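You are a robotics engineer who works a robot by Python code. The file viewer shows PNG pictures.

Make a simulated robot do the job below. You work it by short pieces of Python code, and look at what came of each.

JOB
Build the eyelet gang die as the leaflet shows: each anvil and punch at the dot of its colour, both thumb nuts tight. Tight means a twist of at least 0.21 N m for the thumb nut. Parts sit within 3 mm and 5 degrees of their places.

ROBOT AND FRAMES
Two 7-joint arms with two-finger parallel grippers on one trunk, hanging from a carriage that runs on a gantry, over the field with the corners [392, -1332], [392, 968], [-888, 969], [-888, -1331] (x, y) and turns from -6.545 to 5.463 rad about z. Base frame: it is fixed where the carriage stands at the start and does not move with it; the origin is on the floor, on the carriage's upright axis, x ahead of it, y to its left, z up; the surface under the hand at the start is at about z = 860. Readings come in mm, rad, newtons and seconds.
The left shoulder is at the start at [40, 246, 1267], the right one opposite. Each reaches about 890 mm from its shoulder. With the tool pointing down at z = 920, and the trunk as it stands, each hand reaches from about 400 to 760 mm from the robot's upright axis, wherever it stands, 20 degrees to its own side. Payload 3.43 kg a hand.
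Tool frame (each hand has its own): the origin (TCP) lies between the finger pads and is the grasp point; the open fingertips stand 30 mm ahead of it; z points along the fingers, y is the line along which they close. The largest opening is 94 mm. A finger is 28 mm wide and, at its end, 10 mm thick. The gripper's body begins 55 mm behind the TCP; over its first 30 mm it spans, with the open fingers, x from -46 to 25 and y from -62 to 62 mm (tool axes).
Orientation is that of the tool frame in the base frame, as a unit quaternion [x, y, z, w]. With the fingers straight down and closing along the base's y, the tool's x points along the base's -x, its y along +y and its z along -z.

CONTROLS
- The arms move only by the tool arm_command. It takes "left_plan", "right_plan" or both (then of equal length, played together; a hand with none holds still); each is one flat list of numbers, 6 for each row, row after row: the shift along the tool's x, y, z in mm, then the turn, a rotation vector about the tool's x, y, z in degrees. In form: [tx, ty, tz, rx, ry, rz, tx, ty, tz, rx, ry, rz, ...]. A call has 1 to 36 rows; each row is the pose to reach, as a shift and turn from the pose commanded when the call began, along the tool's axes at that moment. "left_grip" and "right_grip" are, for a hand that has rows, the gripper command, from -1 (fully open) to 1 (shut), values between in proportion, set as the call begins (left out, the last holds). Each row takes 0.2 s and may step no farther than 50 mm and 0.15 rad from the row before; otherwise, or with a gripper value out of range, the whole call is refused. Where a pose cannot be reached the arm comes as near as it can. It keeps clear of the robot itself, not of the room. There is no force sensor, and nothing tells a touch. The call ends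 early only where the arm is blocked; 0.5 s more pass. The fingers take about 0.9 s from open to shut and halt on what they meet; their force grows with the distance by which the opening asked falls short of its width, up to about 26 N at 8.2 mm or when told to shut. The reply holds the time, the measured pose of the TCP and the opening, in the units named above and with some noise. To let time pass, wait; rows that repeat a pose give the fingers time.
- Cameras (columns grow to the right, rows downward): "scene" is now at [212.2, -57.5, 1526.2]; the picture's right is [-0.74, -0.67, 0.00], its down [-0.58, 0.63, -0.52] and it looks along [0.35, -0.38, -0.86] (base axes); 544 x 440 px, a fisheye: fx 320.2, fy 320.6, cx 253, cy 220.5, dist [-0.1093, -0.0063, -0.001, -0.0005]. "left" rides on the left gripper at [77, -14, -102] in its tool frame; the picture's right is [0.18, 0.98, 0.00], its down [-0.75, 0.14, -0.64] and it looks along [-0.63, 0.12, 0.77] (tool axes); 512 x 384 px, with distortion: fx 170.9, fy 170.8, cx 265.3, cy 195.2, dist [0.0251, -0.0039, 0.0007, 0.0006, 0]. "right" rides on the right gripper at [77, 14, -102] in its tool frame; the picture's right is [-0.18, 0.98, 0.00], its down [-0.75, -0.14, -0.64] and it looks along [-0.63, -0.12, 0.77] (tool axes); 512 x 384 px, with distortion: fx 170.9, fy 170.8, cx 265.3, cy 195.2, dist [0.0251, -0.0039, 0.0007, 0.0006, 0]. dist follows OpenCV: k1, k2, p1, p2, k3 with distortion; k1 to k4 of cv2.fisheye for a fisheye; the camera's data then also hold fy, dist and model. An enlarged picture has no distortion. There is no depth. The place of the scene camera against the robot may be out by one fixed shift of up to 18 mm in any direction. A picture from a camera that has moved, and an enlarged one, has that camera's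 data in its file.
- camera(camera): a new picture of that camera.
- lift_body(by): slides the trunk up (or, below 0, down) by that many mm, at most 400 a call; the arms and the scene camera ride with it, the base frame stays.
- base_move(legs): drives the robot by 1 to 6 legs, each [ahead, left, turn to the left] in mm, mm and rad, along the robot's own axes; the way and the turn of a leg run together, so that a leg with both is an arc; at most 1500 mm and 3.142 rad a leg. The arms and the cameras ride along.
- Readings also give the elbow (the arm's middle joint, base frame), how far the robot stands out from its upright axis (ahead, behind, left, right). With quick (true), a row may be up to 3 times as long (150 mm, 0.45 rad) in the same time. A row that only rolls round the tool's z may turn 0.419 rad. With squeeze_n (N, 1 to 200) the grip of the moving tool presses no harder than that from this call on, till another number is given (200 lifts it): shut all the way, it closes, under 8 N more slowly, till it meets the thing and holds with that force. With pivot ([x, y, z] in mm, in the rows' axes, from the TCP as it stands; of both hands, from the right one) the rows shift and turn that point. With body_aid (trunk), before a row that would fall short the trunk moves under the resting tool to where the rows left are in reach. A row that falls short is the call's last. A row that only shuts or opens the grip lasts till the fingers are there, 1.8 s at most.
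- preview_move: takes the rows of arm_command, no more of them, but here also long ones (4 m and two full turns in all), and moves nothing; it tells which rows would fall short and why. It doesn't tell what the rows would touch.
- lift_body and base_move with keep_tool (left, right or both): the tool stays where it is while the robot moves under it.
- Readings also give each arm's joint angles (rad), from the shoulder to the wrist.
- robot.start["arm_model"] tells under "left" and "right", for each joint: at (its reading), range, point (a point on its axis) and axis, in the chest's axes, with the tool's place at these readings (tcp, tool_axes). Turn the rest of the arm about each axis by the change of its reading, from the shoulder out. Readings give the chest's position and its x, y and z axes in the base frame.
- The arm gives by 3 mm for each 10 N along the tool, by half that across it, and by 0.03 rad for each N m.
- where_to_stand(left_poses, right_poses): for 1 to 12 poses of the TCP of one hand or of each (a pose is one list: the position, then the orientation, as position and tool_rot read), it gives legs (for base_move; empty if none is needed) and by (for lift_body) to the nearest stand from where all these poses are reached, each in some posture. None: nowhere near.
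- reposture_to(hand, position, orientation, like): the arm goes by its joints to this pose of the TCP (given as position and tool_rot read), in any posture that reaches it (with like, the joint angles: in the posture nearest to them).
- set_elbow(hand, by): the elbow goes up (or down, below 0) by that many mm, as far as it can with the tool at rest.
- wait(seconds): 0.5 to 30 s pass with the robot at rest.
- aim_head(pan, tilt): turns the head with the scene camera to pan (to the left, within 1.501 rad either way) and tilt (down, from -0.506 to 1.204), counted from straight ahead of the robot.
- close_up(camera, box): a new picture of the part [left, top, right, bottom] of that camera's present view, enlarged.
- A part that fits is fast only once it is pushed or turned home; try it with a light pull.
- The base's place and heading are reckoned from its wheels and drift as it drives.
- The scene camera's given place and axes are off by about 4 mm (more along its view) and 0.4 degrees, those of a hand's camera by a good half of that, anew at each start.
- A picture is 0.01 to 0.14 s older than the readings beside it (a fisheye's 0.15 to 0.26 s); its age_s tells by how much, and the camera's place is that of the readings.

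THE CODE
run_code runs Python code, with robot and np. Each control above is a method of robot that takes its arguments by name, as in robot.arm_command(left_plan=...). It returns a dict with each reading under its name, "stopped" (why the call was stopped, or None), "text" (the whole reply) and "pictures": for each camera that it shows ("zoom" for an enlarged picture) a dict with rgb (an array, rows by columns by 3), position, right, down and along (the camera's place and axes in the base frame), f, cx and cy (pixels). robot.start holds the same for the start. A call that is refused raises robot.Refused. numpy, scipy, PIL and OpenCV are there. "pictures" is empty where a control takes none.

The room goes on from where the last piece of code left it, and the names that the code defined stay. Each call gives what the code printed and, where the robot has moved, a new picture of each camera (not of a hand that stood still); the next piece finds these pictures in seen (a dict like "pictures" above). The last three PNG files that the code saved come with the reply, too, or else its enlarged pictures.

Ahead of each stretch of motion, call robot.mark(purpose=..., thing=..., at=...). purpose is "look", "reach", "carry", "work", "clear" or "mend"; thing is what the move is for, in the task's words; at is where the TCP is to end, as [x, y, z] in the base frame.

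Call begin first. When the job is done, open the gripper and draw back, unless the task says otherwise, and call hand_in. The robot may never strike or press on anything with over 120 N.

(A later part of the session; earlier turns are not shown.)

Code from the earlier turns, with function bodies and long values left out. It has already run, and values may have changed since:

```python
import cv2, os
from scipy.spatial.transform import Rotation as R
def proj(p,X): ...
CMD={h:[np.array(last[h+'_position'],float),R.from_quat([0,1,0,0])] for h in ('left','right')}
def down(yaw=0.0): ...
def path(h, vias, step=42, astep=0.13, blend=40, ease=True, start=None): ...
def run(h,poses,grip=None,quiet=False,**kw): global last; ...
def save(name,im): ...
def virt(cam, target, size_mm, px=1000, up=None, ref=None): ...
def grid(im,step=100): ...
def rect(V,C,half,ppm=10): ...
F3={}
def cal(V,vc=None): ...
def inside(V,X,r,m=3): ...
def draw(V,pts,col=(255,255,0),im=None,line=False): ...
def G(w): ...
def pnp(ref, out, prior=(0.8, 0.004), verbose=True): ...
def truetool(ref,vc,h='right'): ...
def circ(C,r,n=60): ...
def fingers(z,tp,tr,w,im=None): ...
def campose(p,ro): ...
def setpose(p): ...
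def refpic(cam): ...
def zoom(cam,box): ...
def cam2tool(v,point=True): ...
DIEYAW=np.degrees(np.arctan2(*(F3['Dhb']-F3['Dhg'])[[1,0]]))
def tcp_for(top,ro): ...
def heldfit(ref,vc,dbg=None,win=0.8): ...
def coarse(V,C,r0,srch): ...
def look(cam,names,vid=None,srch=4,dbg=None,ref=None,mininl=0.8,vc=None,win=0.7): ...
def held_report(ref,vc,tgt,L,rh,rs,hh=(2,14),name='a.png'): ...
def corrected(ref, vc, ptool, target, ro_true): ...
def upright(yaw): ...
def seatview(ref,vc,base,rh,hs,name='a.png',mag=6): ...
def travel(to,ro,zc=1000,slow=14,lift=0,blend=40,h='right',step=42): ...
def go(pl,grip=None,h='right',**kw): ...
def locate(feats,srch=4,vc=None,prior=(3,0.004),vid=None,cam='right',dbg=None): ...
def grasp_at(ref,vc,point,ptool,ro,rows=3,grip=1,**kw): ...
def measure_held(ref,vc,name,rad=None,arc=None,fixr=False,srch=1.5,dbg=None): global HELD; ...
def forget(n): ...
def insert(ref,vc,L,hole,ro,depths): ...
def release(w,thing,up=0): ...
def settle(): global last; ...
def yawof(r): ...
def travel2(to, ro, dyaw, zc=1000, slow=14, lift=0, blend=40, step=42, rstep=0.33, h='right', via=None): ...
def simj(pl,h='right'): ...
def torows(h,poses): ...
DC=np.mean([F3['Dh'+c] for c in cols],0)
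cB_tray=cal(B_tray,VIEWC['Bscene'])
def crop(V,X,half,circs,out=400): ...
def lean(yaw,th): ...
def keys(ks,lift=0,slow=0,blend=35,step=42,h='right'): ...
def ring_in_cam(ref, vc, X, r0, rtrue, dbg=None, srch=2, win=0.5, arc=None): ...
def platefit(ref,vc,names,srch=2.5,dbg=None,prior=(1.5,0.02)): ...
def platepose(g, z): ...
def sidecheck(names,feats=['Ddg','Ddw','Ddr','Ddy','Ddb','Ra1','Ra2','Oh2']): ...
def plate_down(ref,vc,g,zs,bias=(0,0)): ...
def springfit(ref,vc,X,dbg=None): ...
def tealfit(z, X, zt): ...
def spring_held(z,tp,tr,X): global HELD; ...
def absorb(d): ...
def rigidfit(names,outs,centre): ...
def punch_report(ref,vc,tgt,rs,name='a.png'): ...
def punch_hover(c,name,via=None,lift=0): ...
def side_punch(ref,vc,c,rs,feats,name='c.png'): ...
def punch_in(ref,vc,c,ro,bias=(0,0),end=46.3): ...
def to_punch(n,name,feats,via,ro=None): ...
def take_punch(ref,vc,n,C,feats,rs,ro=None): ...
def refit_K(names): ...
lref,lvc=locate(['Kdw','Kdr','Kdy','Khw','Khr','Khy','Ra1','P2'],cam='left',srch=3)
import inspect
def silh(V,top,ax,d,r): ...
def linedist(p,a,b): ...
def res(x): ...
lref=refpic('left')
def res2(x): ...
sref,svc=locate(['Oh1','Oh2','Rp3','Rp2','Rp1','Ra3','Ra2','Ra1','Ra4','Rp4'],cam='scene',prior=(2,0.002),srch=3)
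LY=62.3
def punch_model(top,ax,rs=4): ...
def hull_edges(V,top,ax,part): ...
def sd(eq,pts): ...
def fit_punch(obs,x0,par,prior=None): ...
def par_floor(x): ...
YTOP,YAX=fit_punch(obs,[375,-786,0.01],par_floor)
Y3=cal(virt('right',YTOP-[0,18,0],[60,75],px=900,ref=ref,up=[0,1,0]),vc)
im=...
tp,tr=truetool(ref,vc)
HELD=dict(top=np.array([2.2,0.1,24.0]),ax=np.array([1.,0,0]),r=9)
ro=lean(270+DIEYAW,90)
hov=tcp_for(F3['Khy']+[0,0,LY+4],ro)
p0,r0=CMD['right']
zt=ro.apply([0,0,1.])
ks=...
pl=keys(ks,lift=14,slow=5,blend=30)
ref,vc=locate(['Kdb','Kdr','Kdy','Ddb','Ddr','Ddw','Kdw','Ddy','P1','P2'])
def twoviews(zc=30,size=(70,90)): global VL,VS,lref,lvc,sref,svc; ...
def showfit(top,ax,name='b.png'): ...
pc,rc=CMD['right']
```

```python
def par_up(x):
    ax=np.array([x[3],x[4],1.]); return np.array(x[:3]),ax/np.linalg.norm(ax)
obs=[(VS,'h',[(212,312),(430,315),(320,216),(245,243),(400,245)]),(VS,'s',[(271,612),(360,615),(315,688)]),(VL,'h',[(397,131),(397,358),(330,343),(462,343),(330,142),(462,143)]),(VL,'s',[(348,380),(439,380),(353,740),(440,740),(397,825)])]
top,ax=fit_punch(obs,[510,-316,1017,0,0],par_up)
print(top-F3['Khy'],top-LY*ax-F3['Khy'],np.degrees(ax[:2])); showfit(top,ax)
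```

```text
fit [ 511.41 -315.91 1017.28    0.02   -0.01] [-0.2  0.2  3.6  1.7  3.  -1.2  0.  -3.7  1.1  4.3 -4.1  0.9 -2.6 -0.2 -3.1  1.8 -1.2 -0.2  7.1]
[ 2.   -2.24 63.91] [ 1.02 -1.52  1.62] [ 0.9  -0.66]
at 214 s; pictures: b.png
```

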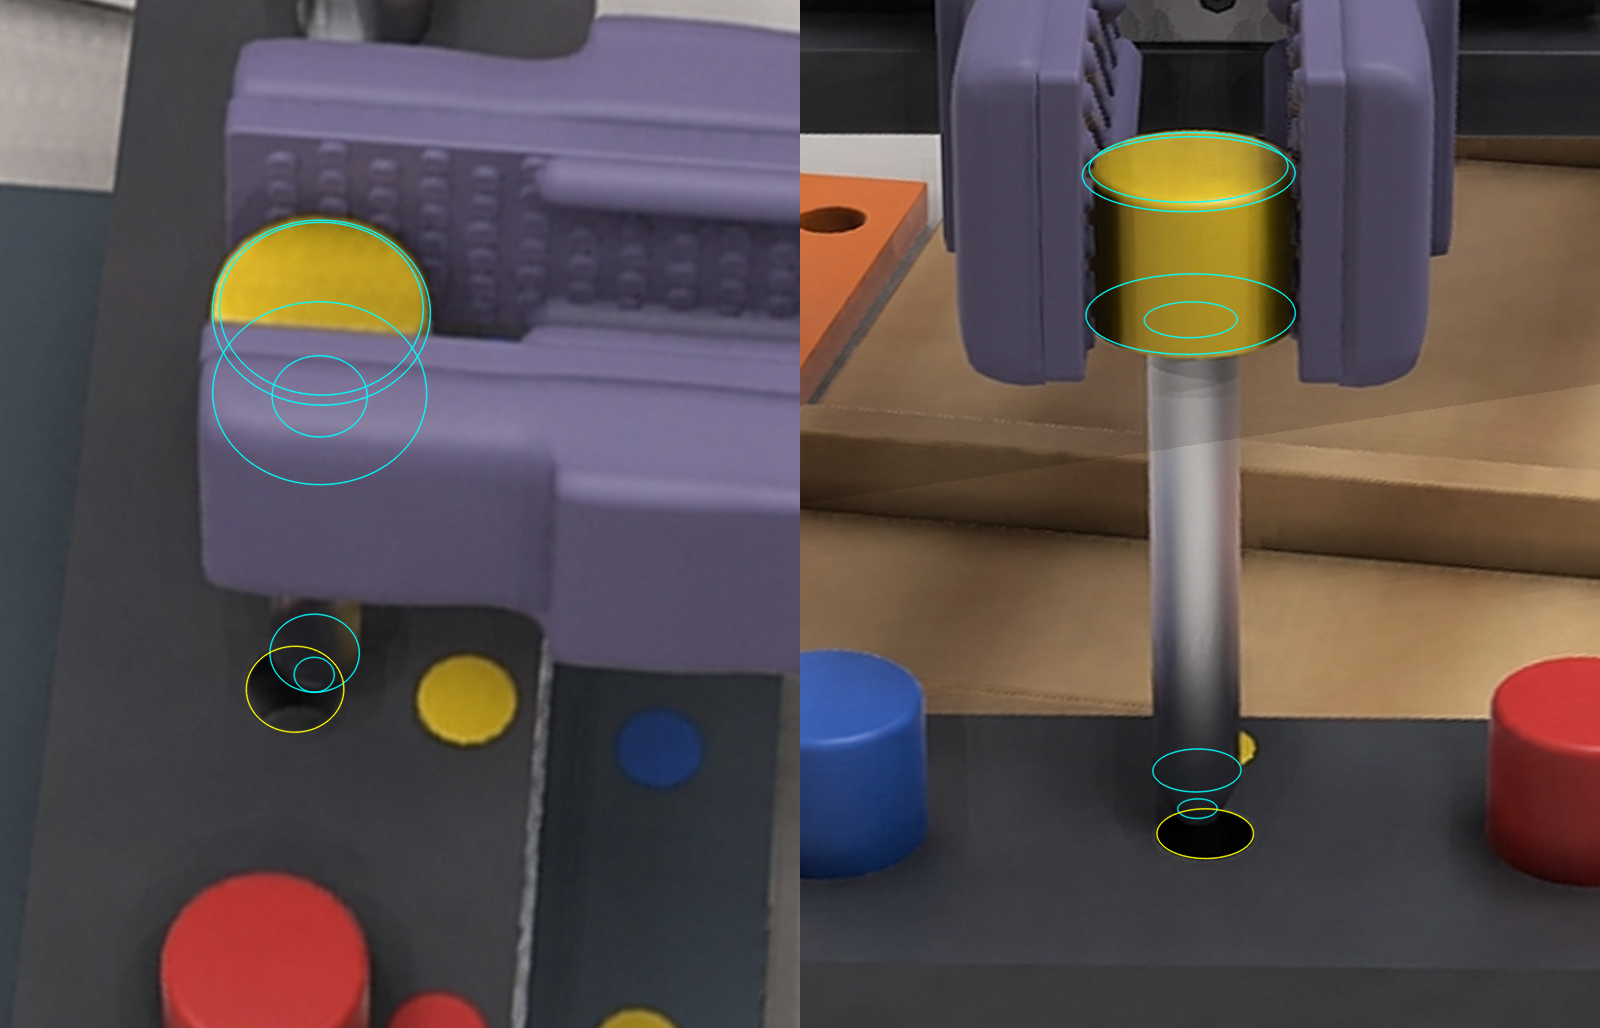

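```python
pc,rc=CMD['right']; dR=R.from_rotvec(0.7*np.cross(ax,[0,0,1.])); rn=dR*rc
pn=pc+rc.apply(HELD['top'])+[-1.3,2.1,0]-rn.apply(HELD['top'])
r=go([(pn-[0,0,d],rn) for d in (0,2,6,12,21,31,39,43.5,45.8)])
twoviews(zc=-8,size=(90,100))
save('a.png',np.hstack([grid(VS['rgb'].copy()),grid(VL['rgb'].copy())]))
```

```text
right pos [ 512.8 -334.5  971.7] err [ 0.58  0.74 -0.21] roterr [0.04, 0.25, 0.17] w 16.6 j [1.112, 0.59, -1.653, 1.34, -0.052, 0.974, -2.129]
t 216.3 stopped None chest [-0.6, -333.5, 1263.8]
scene Kdr(0.38,1.03) Kdw(0.35,1.06) Kdg(0.25,1.02) Ddy(0.52,1.20) Ddr(0.47,1.20) Ddw(0.47,1.23) Ddg(0.55,1.20) Ra1(0.16,0.60) Ra3(0.15,0.71) Ra5(0.03,0.58) Rp5(-0.02,0.58) Rp1(0.12,0.54) Oh1(0.49,1.19)!
 pnp scene 12 rms 0.14 [-0.43  0.19  1.31  0.52  1.35 -0.76]
left Kdg(-0.40,3.74)! Kdw(1.14,-1.28)! Kdr(2.76,-3.55)! Kdb(-0.69,-3.60)! Kdy(1.95,-2.77)! Khy(-1.52,-3.05)! Ra1(-0.17,2.44) Ra2(-0.11,2.46) Rp1(-0.45,2.28) Rp2(-0.35,2.41)!
 pnp left 3 rms 0.06 [-0.62 -0.67 -0.65  0.2   0.73 -0.17]
at 216 s; pictures: scene, right, a.png
```

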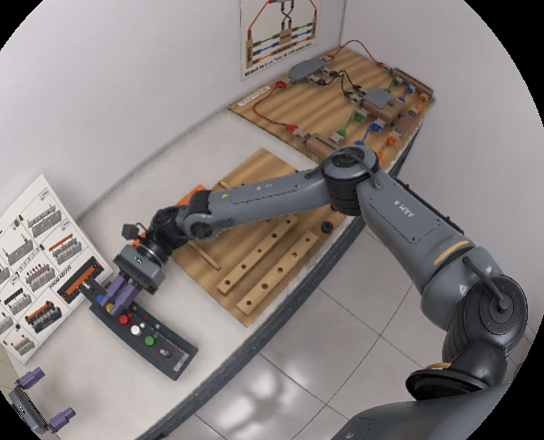

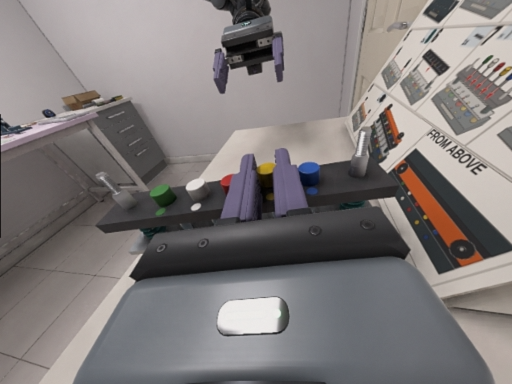

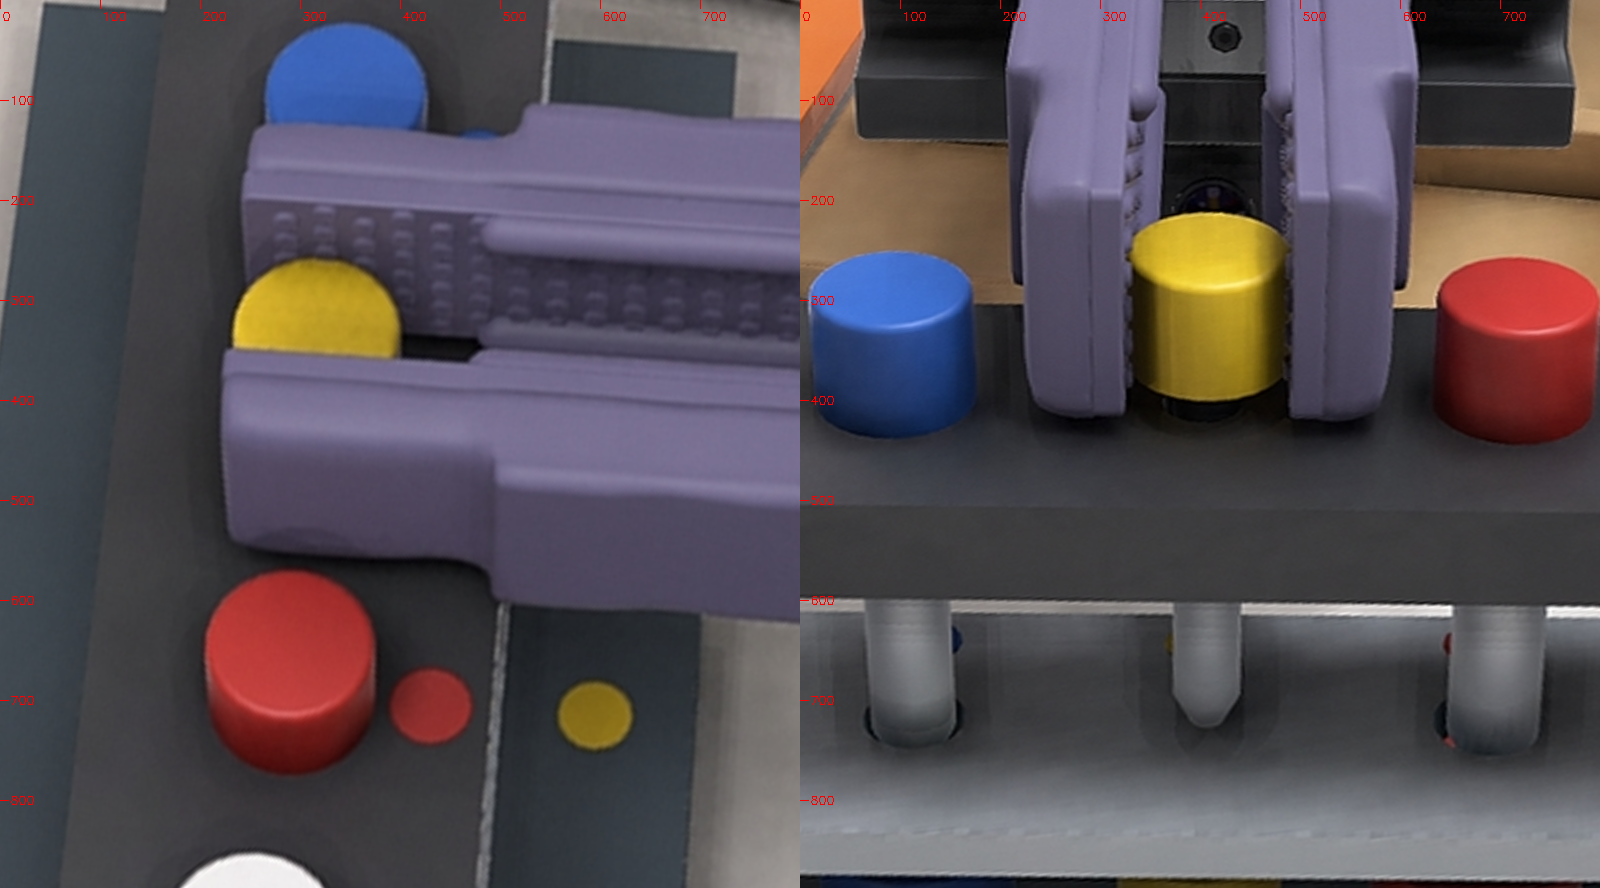

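```python
release(22.5,'yellow punch')
twoviews(zc=-8,size=(90,100))
save('a.png',np.hstack([grid(VS['rgb'].copy()),grid(VL['rgb'].copy())]))
```

```text
scene Kdr(0.11,0.86) Kdw(0.12,0.87) Kdg(0.04,0.86) Ddy(0.26,1.03) Ddr(0.23,1.04) Ddw(0.27,1.03) Ddg(0.21,1.06) Ra1(-0.14,0.44) Ra3(-0.18,0.57) Ra5(-0.29,0.46) Rp5(-0.33,0.45) Rp1(-0.22,0.40) Oh1(0.12,0.93)!
 pnp scene 12 rms 0.13 [-0.65  0.24  1.31  0.72  1.19 -0.9 ]
left Kdg(-0.68,3.69)! Kdw(1.52,-1.44)! Kdr(2.88,-2.99)! Kdb(-0.57,-3.04)! Kdy(2.69,-2.46)! Khy(0.74,2.41)! Ra1(-0.20,2.22) Ra2(-0.18,2.19) Rp1(-0.49,2.01)! Rp2(-0.39,2.17)!
 pnp left 2 rms 0.04 [-0.14 -0.98 -0.2   0.22 -0.05 -0.02]
at 217 s; pictures: scene, right, a.png
```

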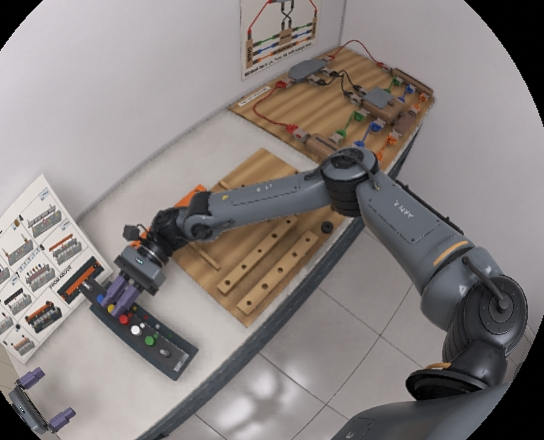

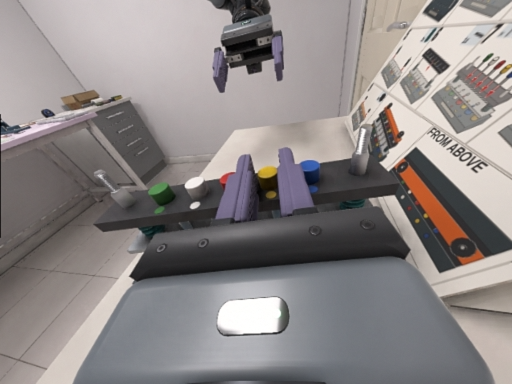

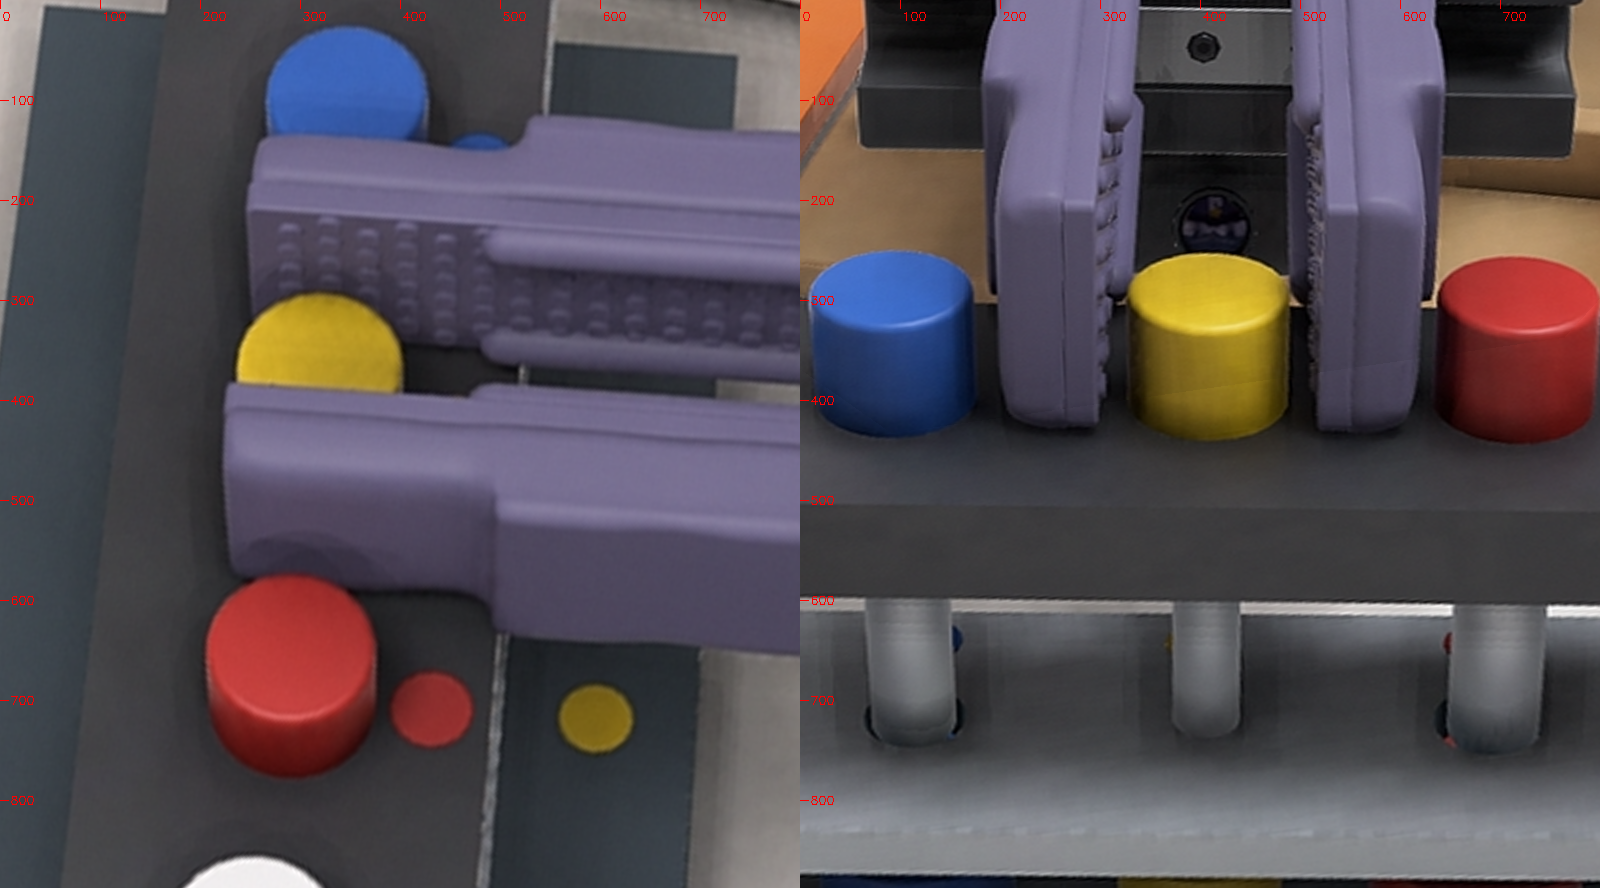

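```python
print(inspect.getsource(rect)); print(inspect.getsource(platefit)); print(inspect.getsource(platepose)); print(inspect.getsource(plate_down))
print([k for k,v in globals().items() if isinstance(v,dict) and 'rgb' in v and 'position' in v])
def topview(V,x0,x1,y0,y1,z,ppm=5):
    ys=np.arange(y1,y0,-1/ppm); xs=np.arange(x1,x0,-1/ppm); Y,X=np.meshgrid(ys,xs)
    uv=proj(V,np.stack([X,Y,0*X+z],-1).reshape(-1,3)).reshape(X.shape+(2,)).astype(np.float32)
    im=np.ascontiguousarray(cv2.remap(V['rgb'],uv[...,0],uv[...,1],cv2.INTER_CUBIC))
    for x in range(int(np.ceil(x0/10))*10,int(x1),10):
        r_=int((x1-x)*ppm); cv2.line(im,(0,r_),(12,r_),(0,0,255),1); cv2.putText(im,str(x),(14,r_+4),0,0.4,(0,0,255),1)
    for y in range(int(np.ceil(y0/20))*20,int(y1),20):
        c_=int((y1-y)*ppm); cv2.line(im,(c_,0),(c_,12),(0,0,255),1); cv2.putText(im,str(y),(c_-18,24),0,0.4,(0,0,255),1)
    return im
save('a.png',topview(cB_tray,590,680,-700,-400,865.4))
```

```text
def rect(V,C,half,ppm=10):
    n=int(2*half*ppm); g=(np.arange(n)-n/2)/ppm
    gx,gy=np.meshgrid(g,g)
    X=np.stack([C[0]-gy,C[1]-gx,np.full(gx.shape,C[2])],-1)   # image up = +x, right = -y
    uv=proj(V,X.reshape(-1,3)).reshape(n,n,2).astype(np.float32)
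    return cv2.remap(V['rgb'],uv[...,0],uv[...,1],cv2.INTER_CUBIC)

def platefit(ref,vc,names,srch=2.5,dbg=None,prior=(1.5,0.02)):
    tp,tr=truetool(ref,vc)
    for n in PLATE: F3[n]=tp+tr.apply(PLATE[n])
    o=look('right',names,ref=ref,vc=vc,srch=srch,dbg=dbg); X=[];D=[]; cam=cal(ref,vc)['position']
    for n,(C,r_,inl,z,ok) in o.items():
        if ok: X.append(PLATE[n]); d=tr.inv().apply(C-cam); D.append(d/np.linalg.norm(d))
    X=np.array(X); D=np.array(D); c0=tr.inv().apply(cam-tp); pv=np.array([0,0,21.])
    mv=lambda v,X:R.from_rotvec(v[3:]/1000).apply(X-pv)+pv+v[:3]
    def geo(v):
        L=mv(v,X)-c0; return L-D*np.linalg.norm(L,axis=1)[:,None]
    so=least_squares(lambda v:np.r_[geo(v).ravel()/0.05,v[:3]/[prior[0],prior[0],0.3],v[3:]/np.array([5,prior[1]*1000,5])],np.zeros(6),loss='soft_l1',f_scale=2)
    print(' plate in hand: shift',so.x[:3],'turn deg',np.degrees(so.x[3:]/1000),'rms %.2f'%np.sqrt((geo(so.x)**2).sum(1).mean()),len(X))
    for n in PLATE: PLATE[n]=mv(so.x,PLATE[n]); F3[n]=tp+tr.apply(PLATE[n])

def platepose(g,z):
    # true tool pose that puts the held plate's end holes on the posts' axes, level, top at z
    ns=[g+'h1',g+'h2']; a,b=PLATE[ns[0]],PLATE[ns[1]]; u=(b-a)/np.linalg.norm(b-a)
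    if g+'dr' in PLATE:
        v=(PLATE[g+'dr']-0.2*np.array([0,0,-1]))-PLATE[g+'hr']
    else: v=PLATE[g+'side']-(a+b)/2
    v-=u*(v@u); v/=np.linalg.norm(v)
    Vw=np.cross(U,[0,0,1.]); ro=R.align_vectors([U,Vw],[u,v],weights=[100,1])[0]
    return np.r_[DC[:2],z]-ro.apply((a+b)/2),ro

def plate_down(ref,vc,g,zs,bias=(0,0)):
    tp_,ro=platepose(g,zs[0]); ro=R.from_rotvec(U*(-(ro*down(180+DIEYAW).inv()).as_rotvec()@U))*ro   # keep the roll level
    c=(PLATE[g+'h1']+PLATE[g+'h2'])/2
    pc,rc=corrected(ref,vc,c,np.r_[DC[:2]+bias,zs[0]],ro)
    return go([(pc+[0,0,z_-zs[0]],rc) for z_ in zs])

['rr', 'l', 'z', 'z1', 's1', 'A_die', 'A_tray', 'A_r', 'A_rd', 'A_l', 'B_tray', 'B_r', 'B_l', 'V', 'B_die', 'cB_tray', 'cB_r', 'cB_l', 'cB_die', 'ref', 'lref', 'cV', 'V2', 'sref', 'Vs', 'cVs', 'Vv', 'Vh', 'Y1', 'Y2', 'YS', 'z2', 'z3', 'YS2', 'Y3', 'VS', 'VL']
at 217 s; pictures: a.png
```

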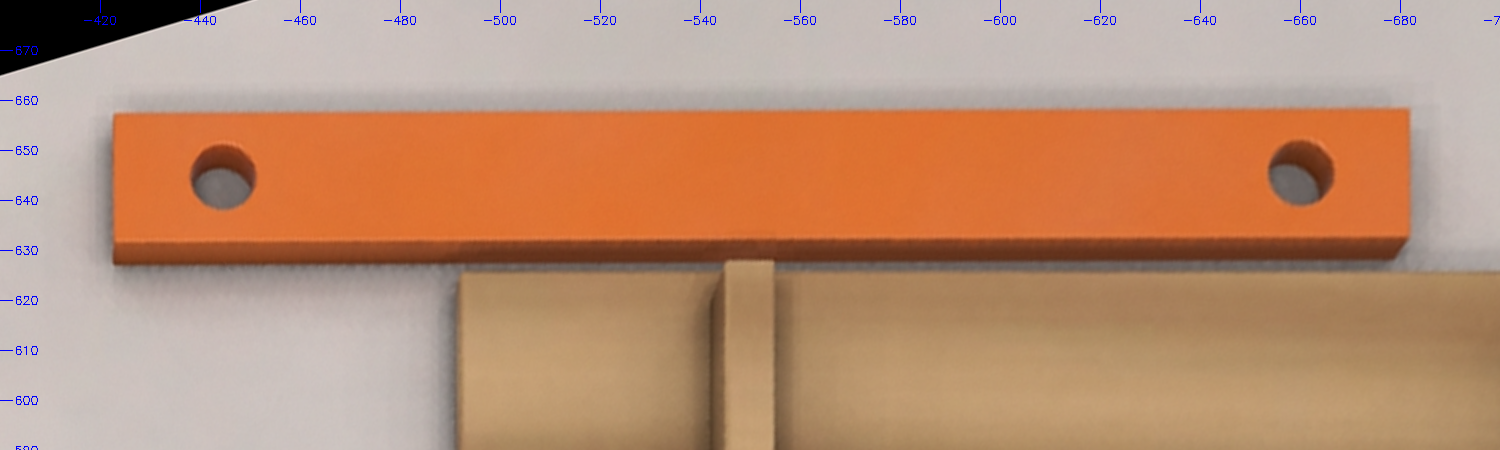

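```python
p0,r0=CMD['right']; zt=r0.apply([0,0,1.])
bu=F3['Oh1']-F3['Oh2']; bu/=np.linalg.norm(bu); byaw=np.degrees(np.arctan2(bu[1],bu[0]))+180; print(byaw)
BG=F3['Oh1']-bu*31.3; ro=down(byaw); gp=BG+[0,0,30-5.5]
pl=[(p0+[0,0,4]-2*zt,r0),(p0+[0,0,15]-9*zt,r0)]
pl+=path('right',[(p0+[0,0,38]-34*zt,lean(279,82)),((600,-445,985),lean(274,35)),(gp+[0,0,52],ro),(gp+[0,0,34],ro)],start=pl[-1],blend=25,astep=0.135)
print(len(pl))
for p,r_ in pl: print(np.round(p),np.round(p+r_.apply([-14,0,30])),np.round(p+r_.apply([-46,0,-55])))
robot.mark(purpose='reach',thing='orange bar',at=gp.tolist())
r=go(pl)
ref,vc=locate(['Oh1','Rp1','Rp2'])
V=cal(virt('right',BG,[110,110],px=900,ref=ref,up=[0,1,0]),vc)
save('a.png',topview(V,600,690,-540,-410,865.4,ppm=8))
```

```text
270.2163670517607
16
[ 513. -337.  976.] [ 507. -308.  962.] [ 523. -392.  930.]
[ 514. -344.  987.] [ 509. -315.  973.] [ 524. -399.  942.]
[ 516. -357.  999.] [ 511. -329.  983.] [ 526. -415.  958.]
[ 524. -375. 1008.] [ 520. -348.  989.] [ 534. -437.  974.]
[ 537. -386. 1004.] [ 533. -362.  982.] [ 546. -452.  979.]
[ 549. -398. 1001.] [ 546. -377.  975.] [ 558. -467.  983.]
[ 562. -409.  997.] [ 559. -392.  969.] [ 569. -480.  988.]
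[ 574. -421.  993.] [ 573. -407.  963.] [ 581. -492.  993.]
[ 587. -432.  989.] [ 586. -422.  958.] [ 593. -503.  998.]
[ 599. -443.  985.] [ 598. -437.  952.] [ 603. -513. 1003.]
[ 608. -451.  977.] [ 608. -449.  944.] [ 612. -517. 1003.]
[ 618. -457.  968.] [ 617. -459.  935.] [ 620. -520. 1003.]
[ 627. -463.  959.] [ 627. -470.  927.] [ 629. -521. 1001.]
[ 636. -470.  951.] [ 636. -480.  919.] [ 637. -522.  999.]
[ 644. -476.  940.] [ 644. -490.  910.] [ 644. -522.  995.]
[ 645. -476.  924.] [ 645. -490.  894.] [ 645. -522.  979.]
right pos [ 644.1 -477.2  923.9] err [-0.69 -1.34  0.03] roterr [-0.16, 0.16, -0.05] w 22.7 j [1.662, 0.051, -2.274, 0.798, -1.098, 0.539, -2.307]
t 220.8 stopped None chest [-0.5, -333.5, 1266.9]
right Oh1(1.54,1.27) Rp1(-0.56,0.34)! Rp2(-1.09,-1.61)!
 pnp right 1 rms 0.00 [-1.22  1.29  0.54 -0.41 -0.32 -0.15]
 tool [ 643.3  -476.99  924.32] dev [-1.49 -1.13  0.45] tilt [-0.02  0.02 -0.  ]
at 221 s; pictures: scene, right, a.png
```

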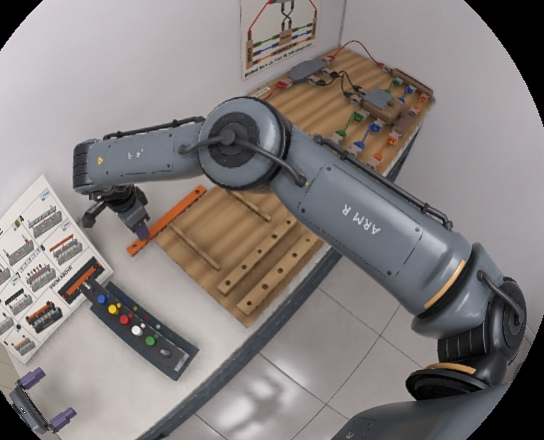

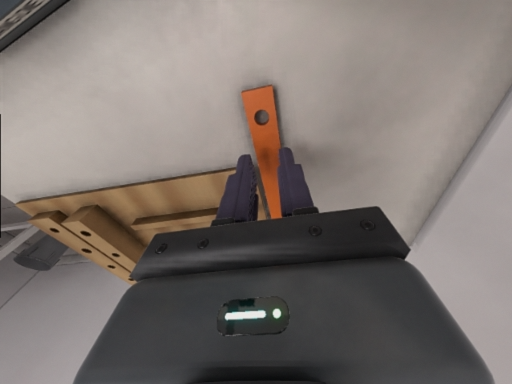

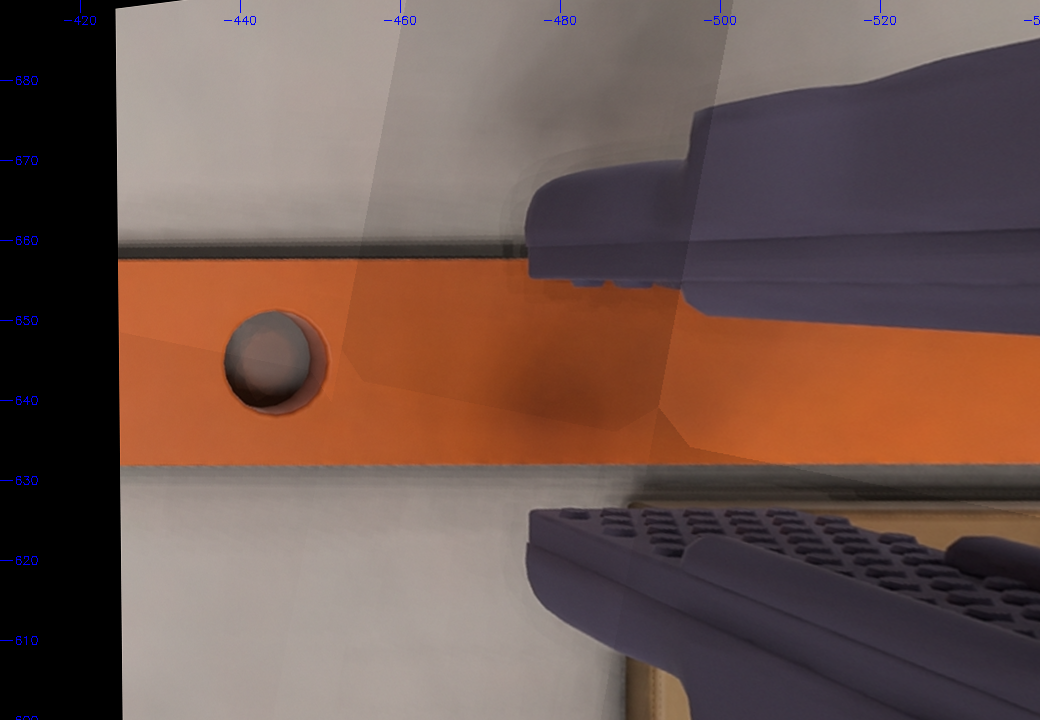

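```python
BG=F3['Oh1']-bu*30.6
pc,rc=corrected(ref,vc,np.array([0,0,30-6.6]),BG,ro); pc=pc+[-0.3,-0.2,0]
r=go([(pc+[0,0,h],rc) for h in (32,27,20,13,7,2.5,0.3,0)],grip=G(38))
ref,vc=locate(['Oh1'])
V=cal(virt('right',BG,[110,110],px=900,ref=ref,up=[0,1,0]),vc)
tp,tr=truetool(ref,vc); print(tr.inv().apply(BG-tp))
save('a.png',fingers(V,tp,tr,38))
```

```text
right pos [ 646.5 -474.4  889.1] err [ 0.53 -0.17  0.78] roterr [-0.1, 0.1, -0.06] w 36.9 j [1.592, 0.017, -2.286, 0.712, -1.075, 0.536, -2.327]
t 222.6 stopped None chest [-1.0, -332.8, 1259.7]
right Oh1(1.33,0.43)
 pnp right 1 rms 0.00 [-1.18  0.58  0.16 -0.14 -0.26 -0.09]
 tool [ 644.68 -474.56  888.59] dev [-1.29 -0.33  0.26] tilt [-0.01  0.02 -0.01]
[-0.6   0.1  23.22]
at 223 s; pictures: scene, right, a.png
```

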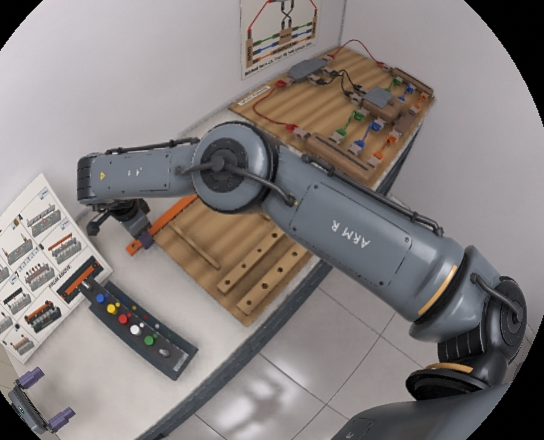

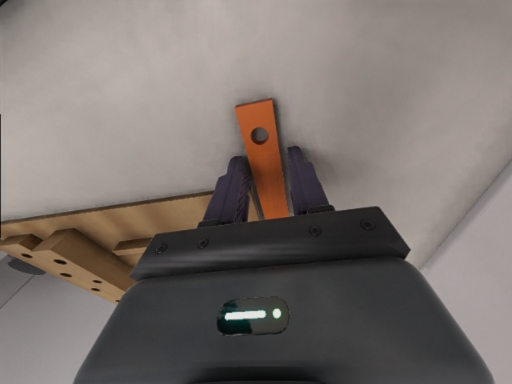

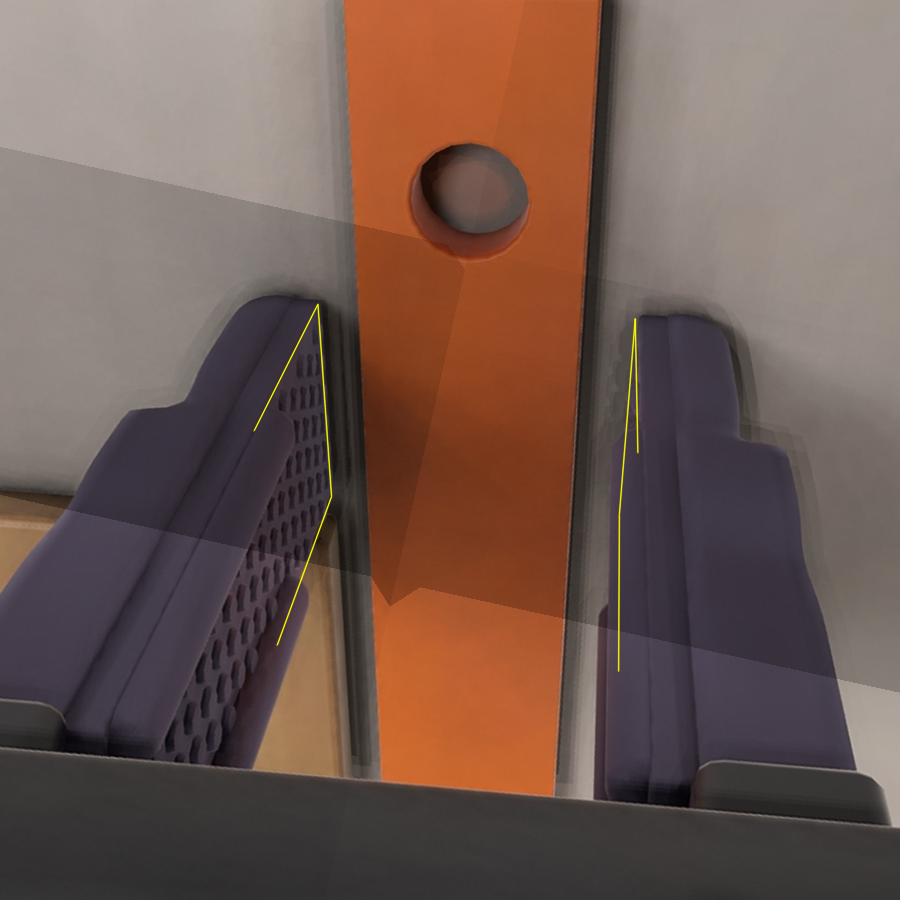

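```python
pc,rc=CMD['right']
r=run('right',[(pc+[0,-0.6,0],rc)]*5,grip=1)
ref,vc=locate(['Oh1'])
tp,tr=truetool(ref,vc); print(tr.inv().apply(F3['Oh1']-tp),tr.inv().apply(F3['Oh2']-tp))
ref0=ref; OH0=cal(virt('right',BG,[110,110],px=900,ref=ref,up=[0,1,0]),vc)
lref=refpic('left'); BL0=cal(virt('left',[645,-570,870],[150,150],px=800,ref=lref),lvc)
sref=refpic('scene'); BS0=cal(virt('scene',[645,-550,870],[280,200],px=1100,ref=sref),svc)
save('a.png',np.hstack([BL0['rgb'][:785],BS0['rgb'][:785]]))
```

```text
right pos [ 646.9 -474.8  889. ] err [0.93 0.03 0.68] roterr [0.06, 0.1, 0.1] w 25.7 j [1.592, 0.019, -2.286, 0.712, -1.073, 0.536, -2.328]
t 224.4 stopped None chest [-1.0, -332.7, 1259.6]
right Oh1(1.71,0.06)
 pnp right 1 rms 0.00 [-1.62  0.33  0.06 -0.08 -0.35 -0.12]
 tool [ 644.29 -474.83  888.49] dev [-1.69  0.    0.17] tilt [-0.    0.02 -0.01]
[30.26  0.5  23.13] [-185.34    0.51   23.07]
at 224 s; pictures: scene, right, a.png
```

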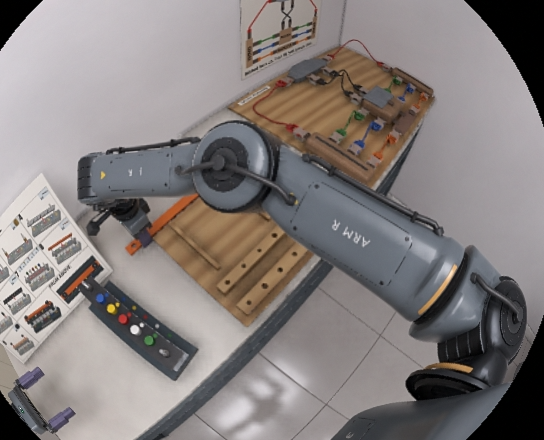

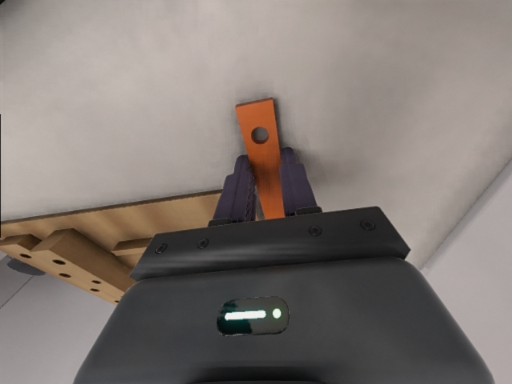

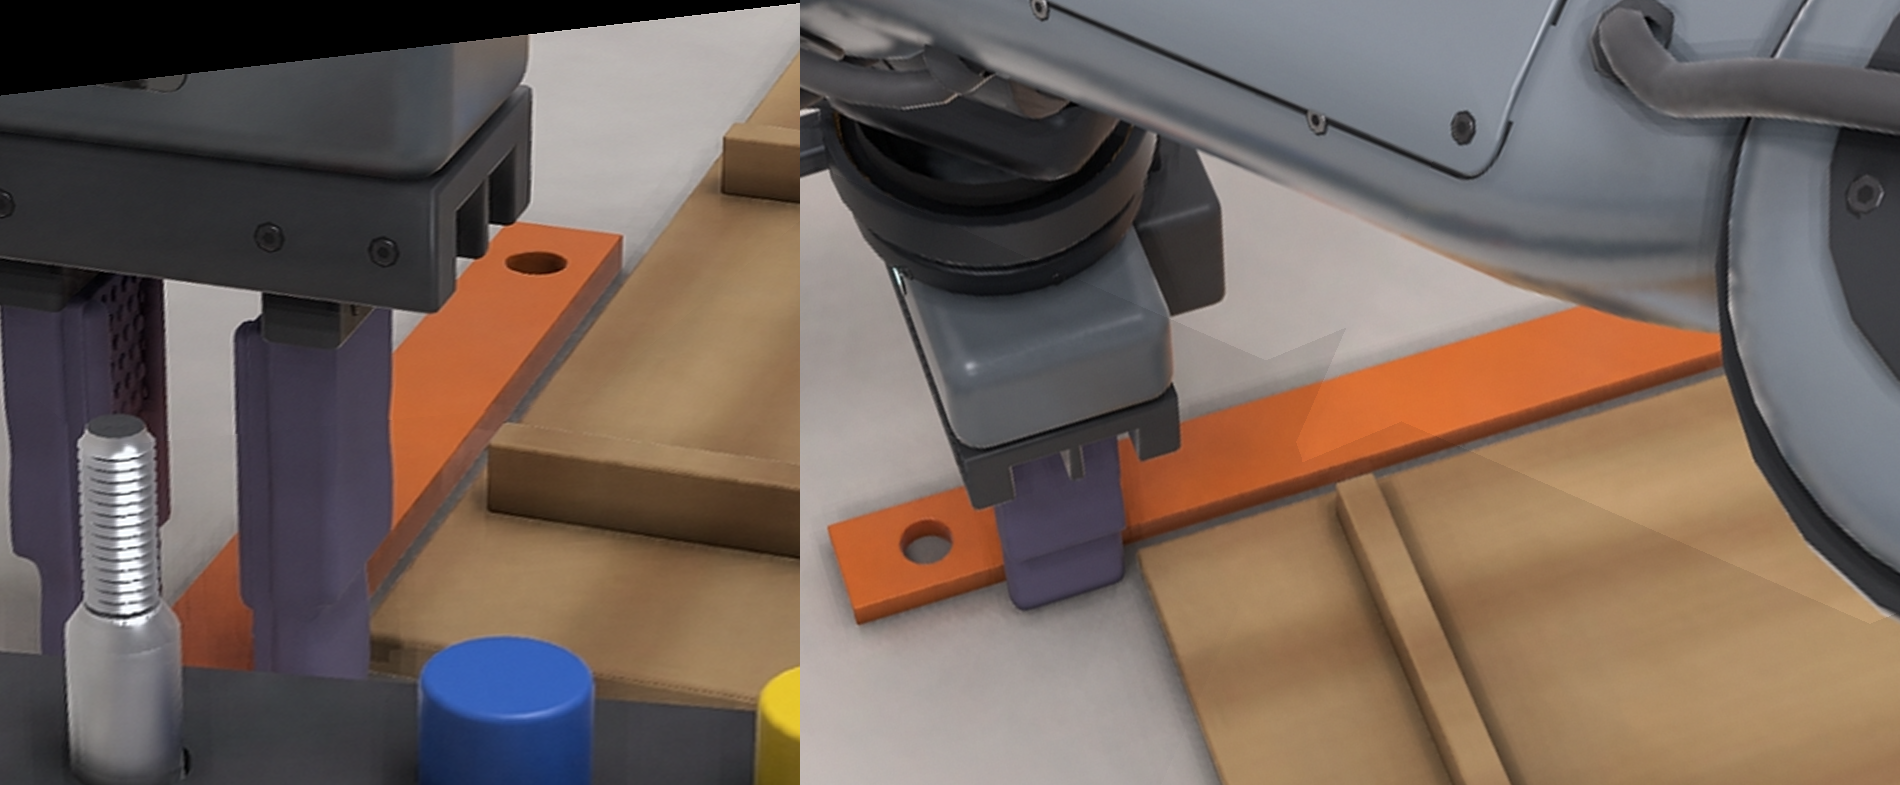

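```python
pc,rc=CMD['right']
robot.mark(purpose='carry',thing='orange bar',at=[551.,-307.,999.])
r=run('right',[(pc+[0,0,h],rc) for h in (2,7,13,16)])
lref=refpic('left'); BL1=cal(virt('left',[645,-570,870],[150,150],px=800,ref=lref),lvc)
sref=refpic('scene'); BS1=cal(virt('scene',[645,-550,870],[280,200],px=1100,ref=sref),svc)
im=draw(BL1,circ(F3['Oh2']+[0,0,16],6.5),line=True,col=(0,255,255)); im2=draw(BS1,circ(F3['Oh1']+[0,0,16],6.5),line=True,col=(0,255,255))
save('a.png',np.hstack([im[:785],im2[:785]]))
```

```text
right pos [ 645.4 -474.2  904.7] err [-0.57  0.63  0.38] roterr [0.3, 0.19, 0.1] w 25.7 j [1.623, 0.033, -2.272, 0.744, -1.089, 0.539, -2.327]
t 225.8 stopped None chest [-1.2, -332.6, 1259.6]
at 226 s; pictures: scene, right, a.png
```

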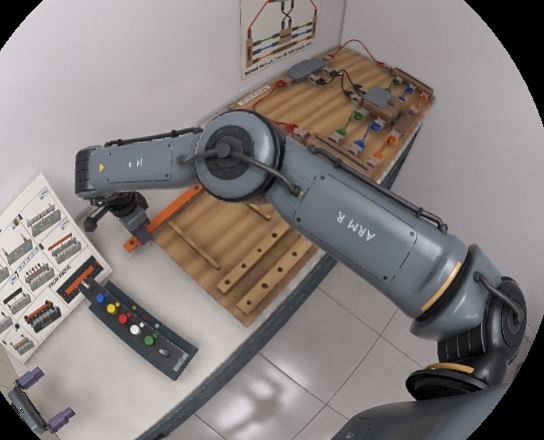

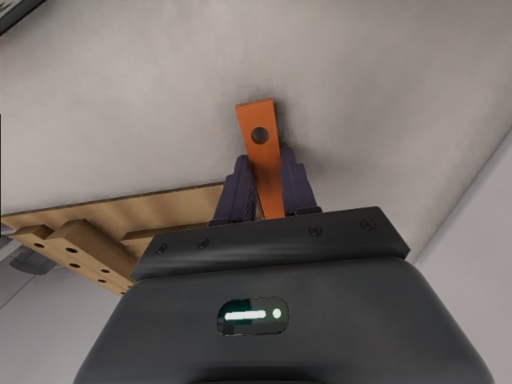

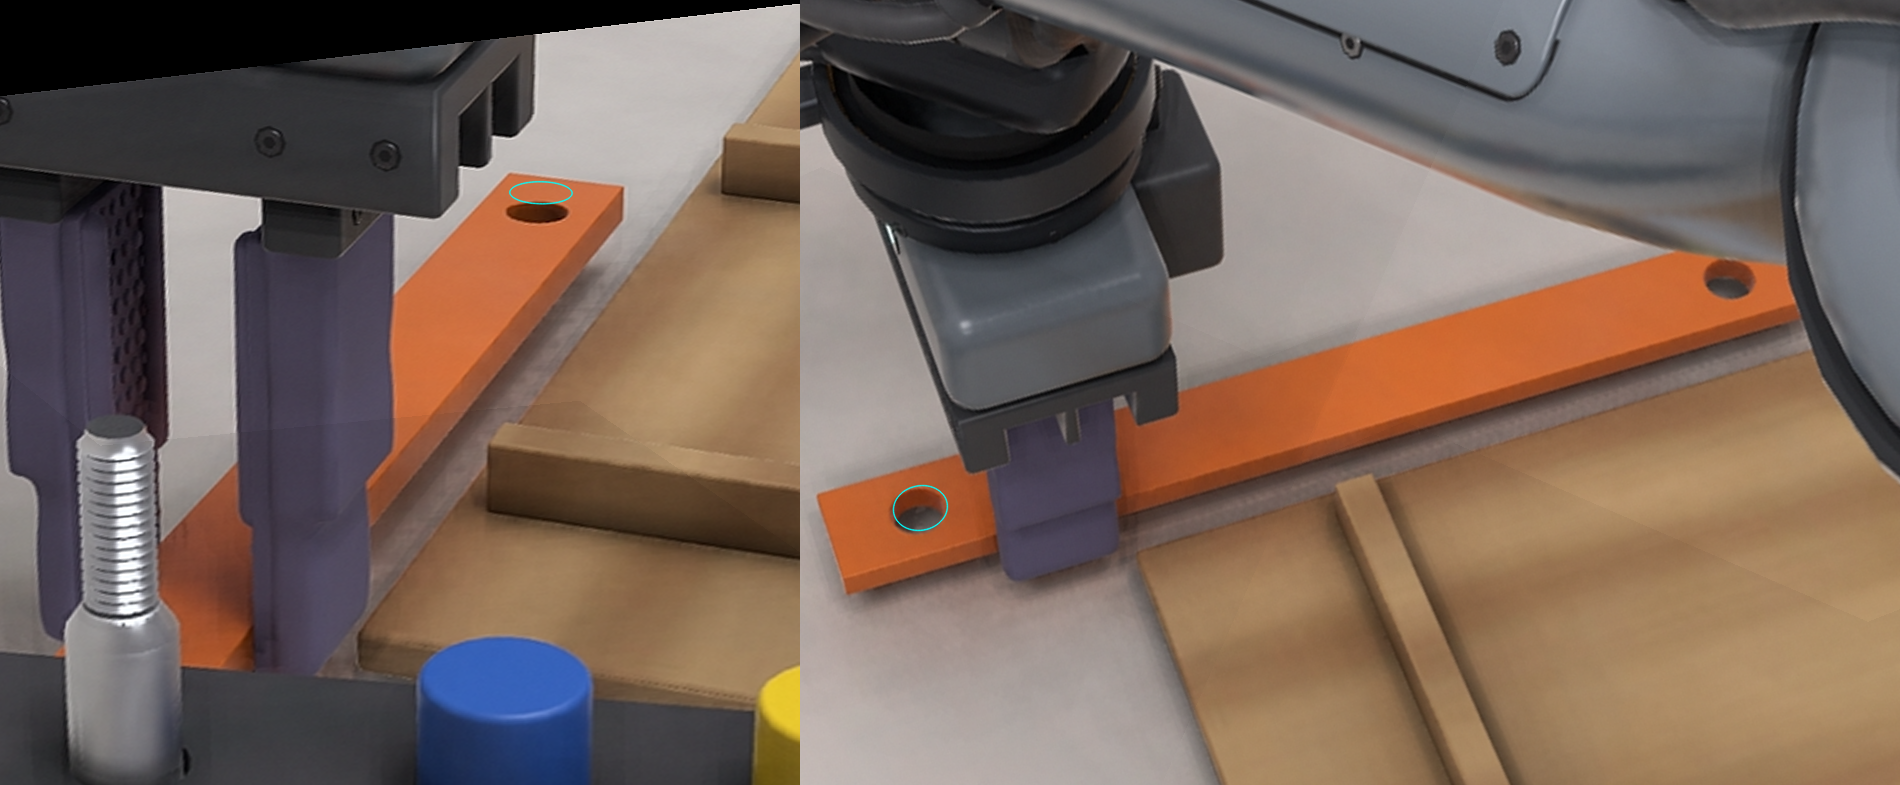

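```python
def barfar():
    lref=refpic('left'); V=cal(virt('left',[645,-660,876],[50,50],px=500,ref=lref),lvc)
    g=V['rgb'].astype(float); m=(g[...,0]<110)&(g[...,0]>g[...,2]*1.8+8)
    m[:120]=0; m[380:]=0; m[:,330:]=0; m[:,150:330]=m[:,150:330]; m[:,:150]=0
    n,lab,st,ce=cv2.connectedComponentsWithStats(m.astype(np.uint8)); i=1+st[1:,4].argmax()
    return V,ce[i],st[i]
Va,ca,sa=barfar()
last=robot.wait(seconds=1.0); print(last['time'] if 'time' in last else '')
Vb,cb,sb=barfar(); print(ca,sa,cb,sb)
save('a.png',np.hstack([Va['rgb'],Vb['rgb']]))
```

```text
226.8
[243.96 260.56] [ 183  240  121   42 4069] [240.09 272.85] [ 178  252  123   42 4097]
at 227 s; pictures: scene, a.png
```

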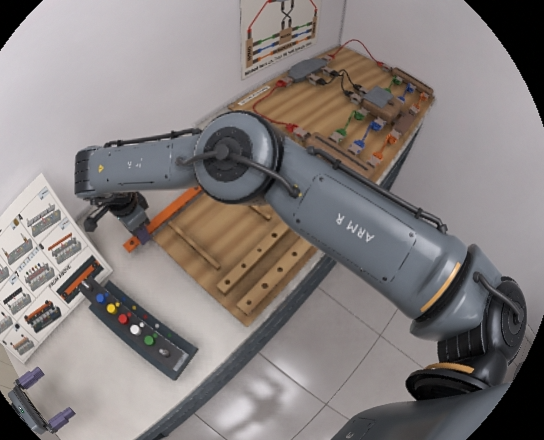

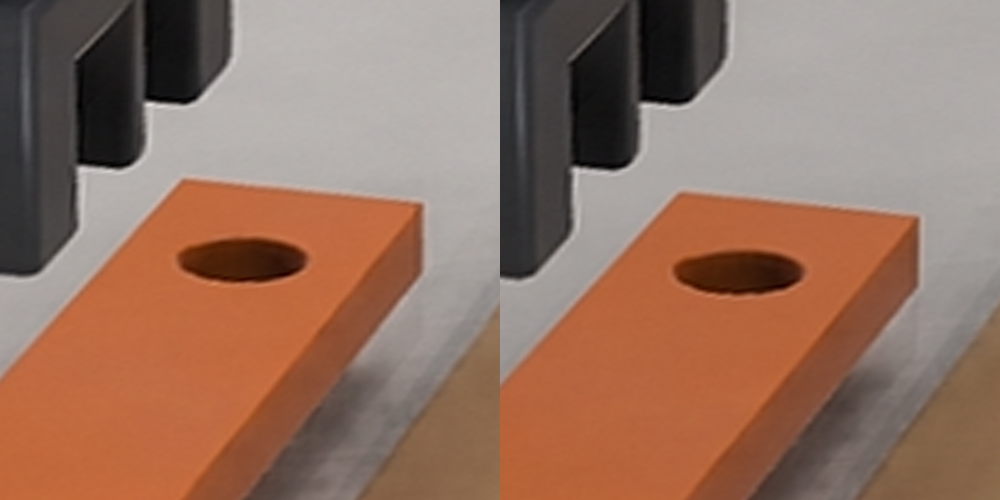

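```python
dl=2.8; piv=np.array([0,0,26.5]); Rd=R.from_euler('y',dl,degrees=True)
h1=Rd.apply(np.array([30.3,0.3,23.1])-piv)+piv; h2=Rd.apply(np.array([-185.3,0.3,23.1])-piv)+piv
ro=lean(180+DIEYAW,-dl); print(ro.apply(h1-h2))
hov=np.r_[DC[:2],992+8+6]-ro.apply((h1+h2)/2); p0,r0=CMD['right']
ks=[(p0+[-4,0,50],lean(269,-1)),((615,-420,1035),lean(235,-2.3)),(hov+[3,-12,22],lean(193,-dl)),(hov+[0,0,14],ro),(hov,ro)]
pl=keys(ks,slow=4,blend=30,step=34); print(len(pl))
for p,r_ in pl: print(np.round(p),np.round(p+r_.apply(h1)),np.round(p+r_.apply(h2)))
r=go(pl)
sref,svc=locate(['Ddy','Ddr','Ddw','Ddg','Ra1','Ra3','Ra5','Rp5','Rp1'],cam='scene',prior=(2,0.002),srch=3)
lref=refpic('left')
VS=cal(virt('scene',np.r_[DC[:2],1000],[200,260],px=800,ref=sref),svc); VL=cal(virt('left',np.r_[DC[:2],975],[300,110],px=1500,ref=lref),lvc)
save('a.png',VS['rgb']); save('b.png',VL['rgb'])
```

```text
[212.3   37.58  -0.  ]
16
[ 645. -475.  922.] [ 645. -445.  900.] [ 644. -660.  890.]
[ 642. -473.  950.] [ 642. -443.  928.] [ 639. -659.  921.]
[ 637. -464.  971.] [ 641. -435.  948.] [ 611. -648.  942.]
[ 631. -452.  988.] [ 639. -424.  965.] [ 583. -632.  960.]
[ 625. -441. 1004.] [ 637. -414.  982.] [ 555. -613.  978.]
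[ 619. -429. 1021.] [ 634. -404.  999.] [ 529. -592.  996.]
[ 612. -416. 1033.] [ 630. -392. 1011.] [ 502. -566. 1009.]
[ 603. -399. 1038.] [ 623. -378. 1015.] [ 475. -534. 1014.]
[ 593. -382. 1041.] [ 616. -363. 1018.] [ 449. -500. 1017.]
[ 583. -364. 1044.] [ 608. -349. 1021.] [ 425. -464. 1020.]
[ 573. -347. 1047.] [ 600. -335. 1024.] [ 404. -426. 1023.]
[ 564. -330. 1049.] [ 591. -321. 1026.] [ 386. -387. 1026.]
[ 555. -309. 1045.] [ 583. -304. 1022.] [ 372. -345. 1022.]
[ 554. -306. 1033.] [ 583. -301. 1010.] [ 370. -339. 1010.]
[ 554. -306. 1030.] [ 583. -301. 1007.] [ 370. -339. 1007.]
[ 554. -306. 1029.] [ 583. -301. 1006.] [ 370. -339. 1006.]
right pos [ 555.2 -306.4 1030. ] err [ 1.2  -0.43  0.93] roterr [-0.2, -0.06, 0.18] w 25.7 j [1.887, -0.145, -2.103, 1.042, -1.253, 0.595, -0.569]
t 230.1 stopped None chest [-0.5, -332.2, 1264.8]
scene Ddy(0.16,1.15) Ddr(0.17,1.15) Ddw(0.19,1.15) Ddg(0.17,1.22) Ra1(-0.45,0.57) Ra3(-0.48,0.49) Ra5(1.54,0.81)! Rp5(2.72,-1.32)! Rp1(-0.35,0.50)
 pnp scene 7 rms 0.13 [-0.03  0.33  2.2   0.77  0.01 -0.9 ]
at 230 s; pictures: scene, right, a.png, b.png
```

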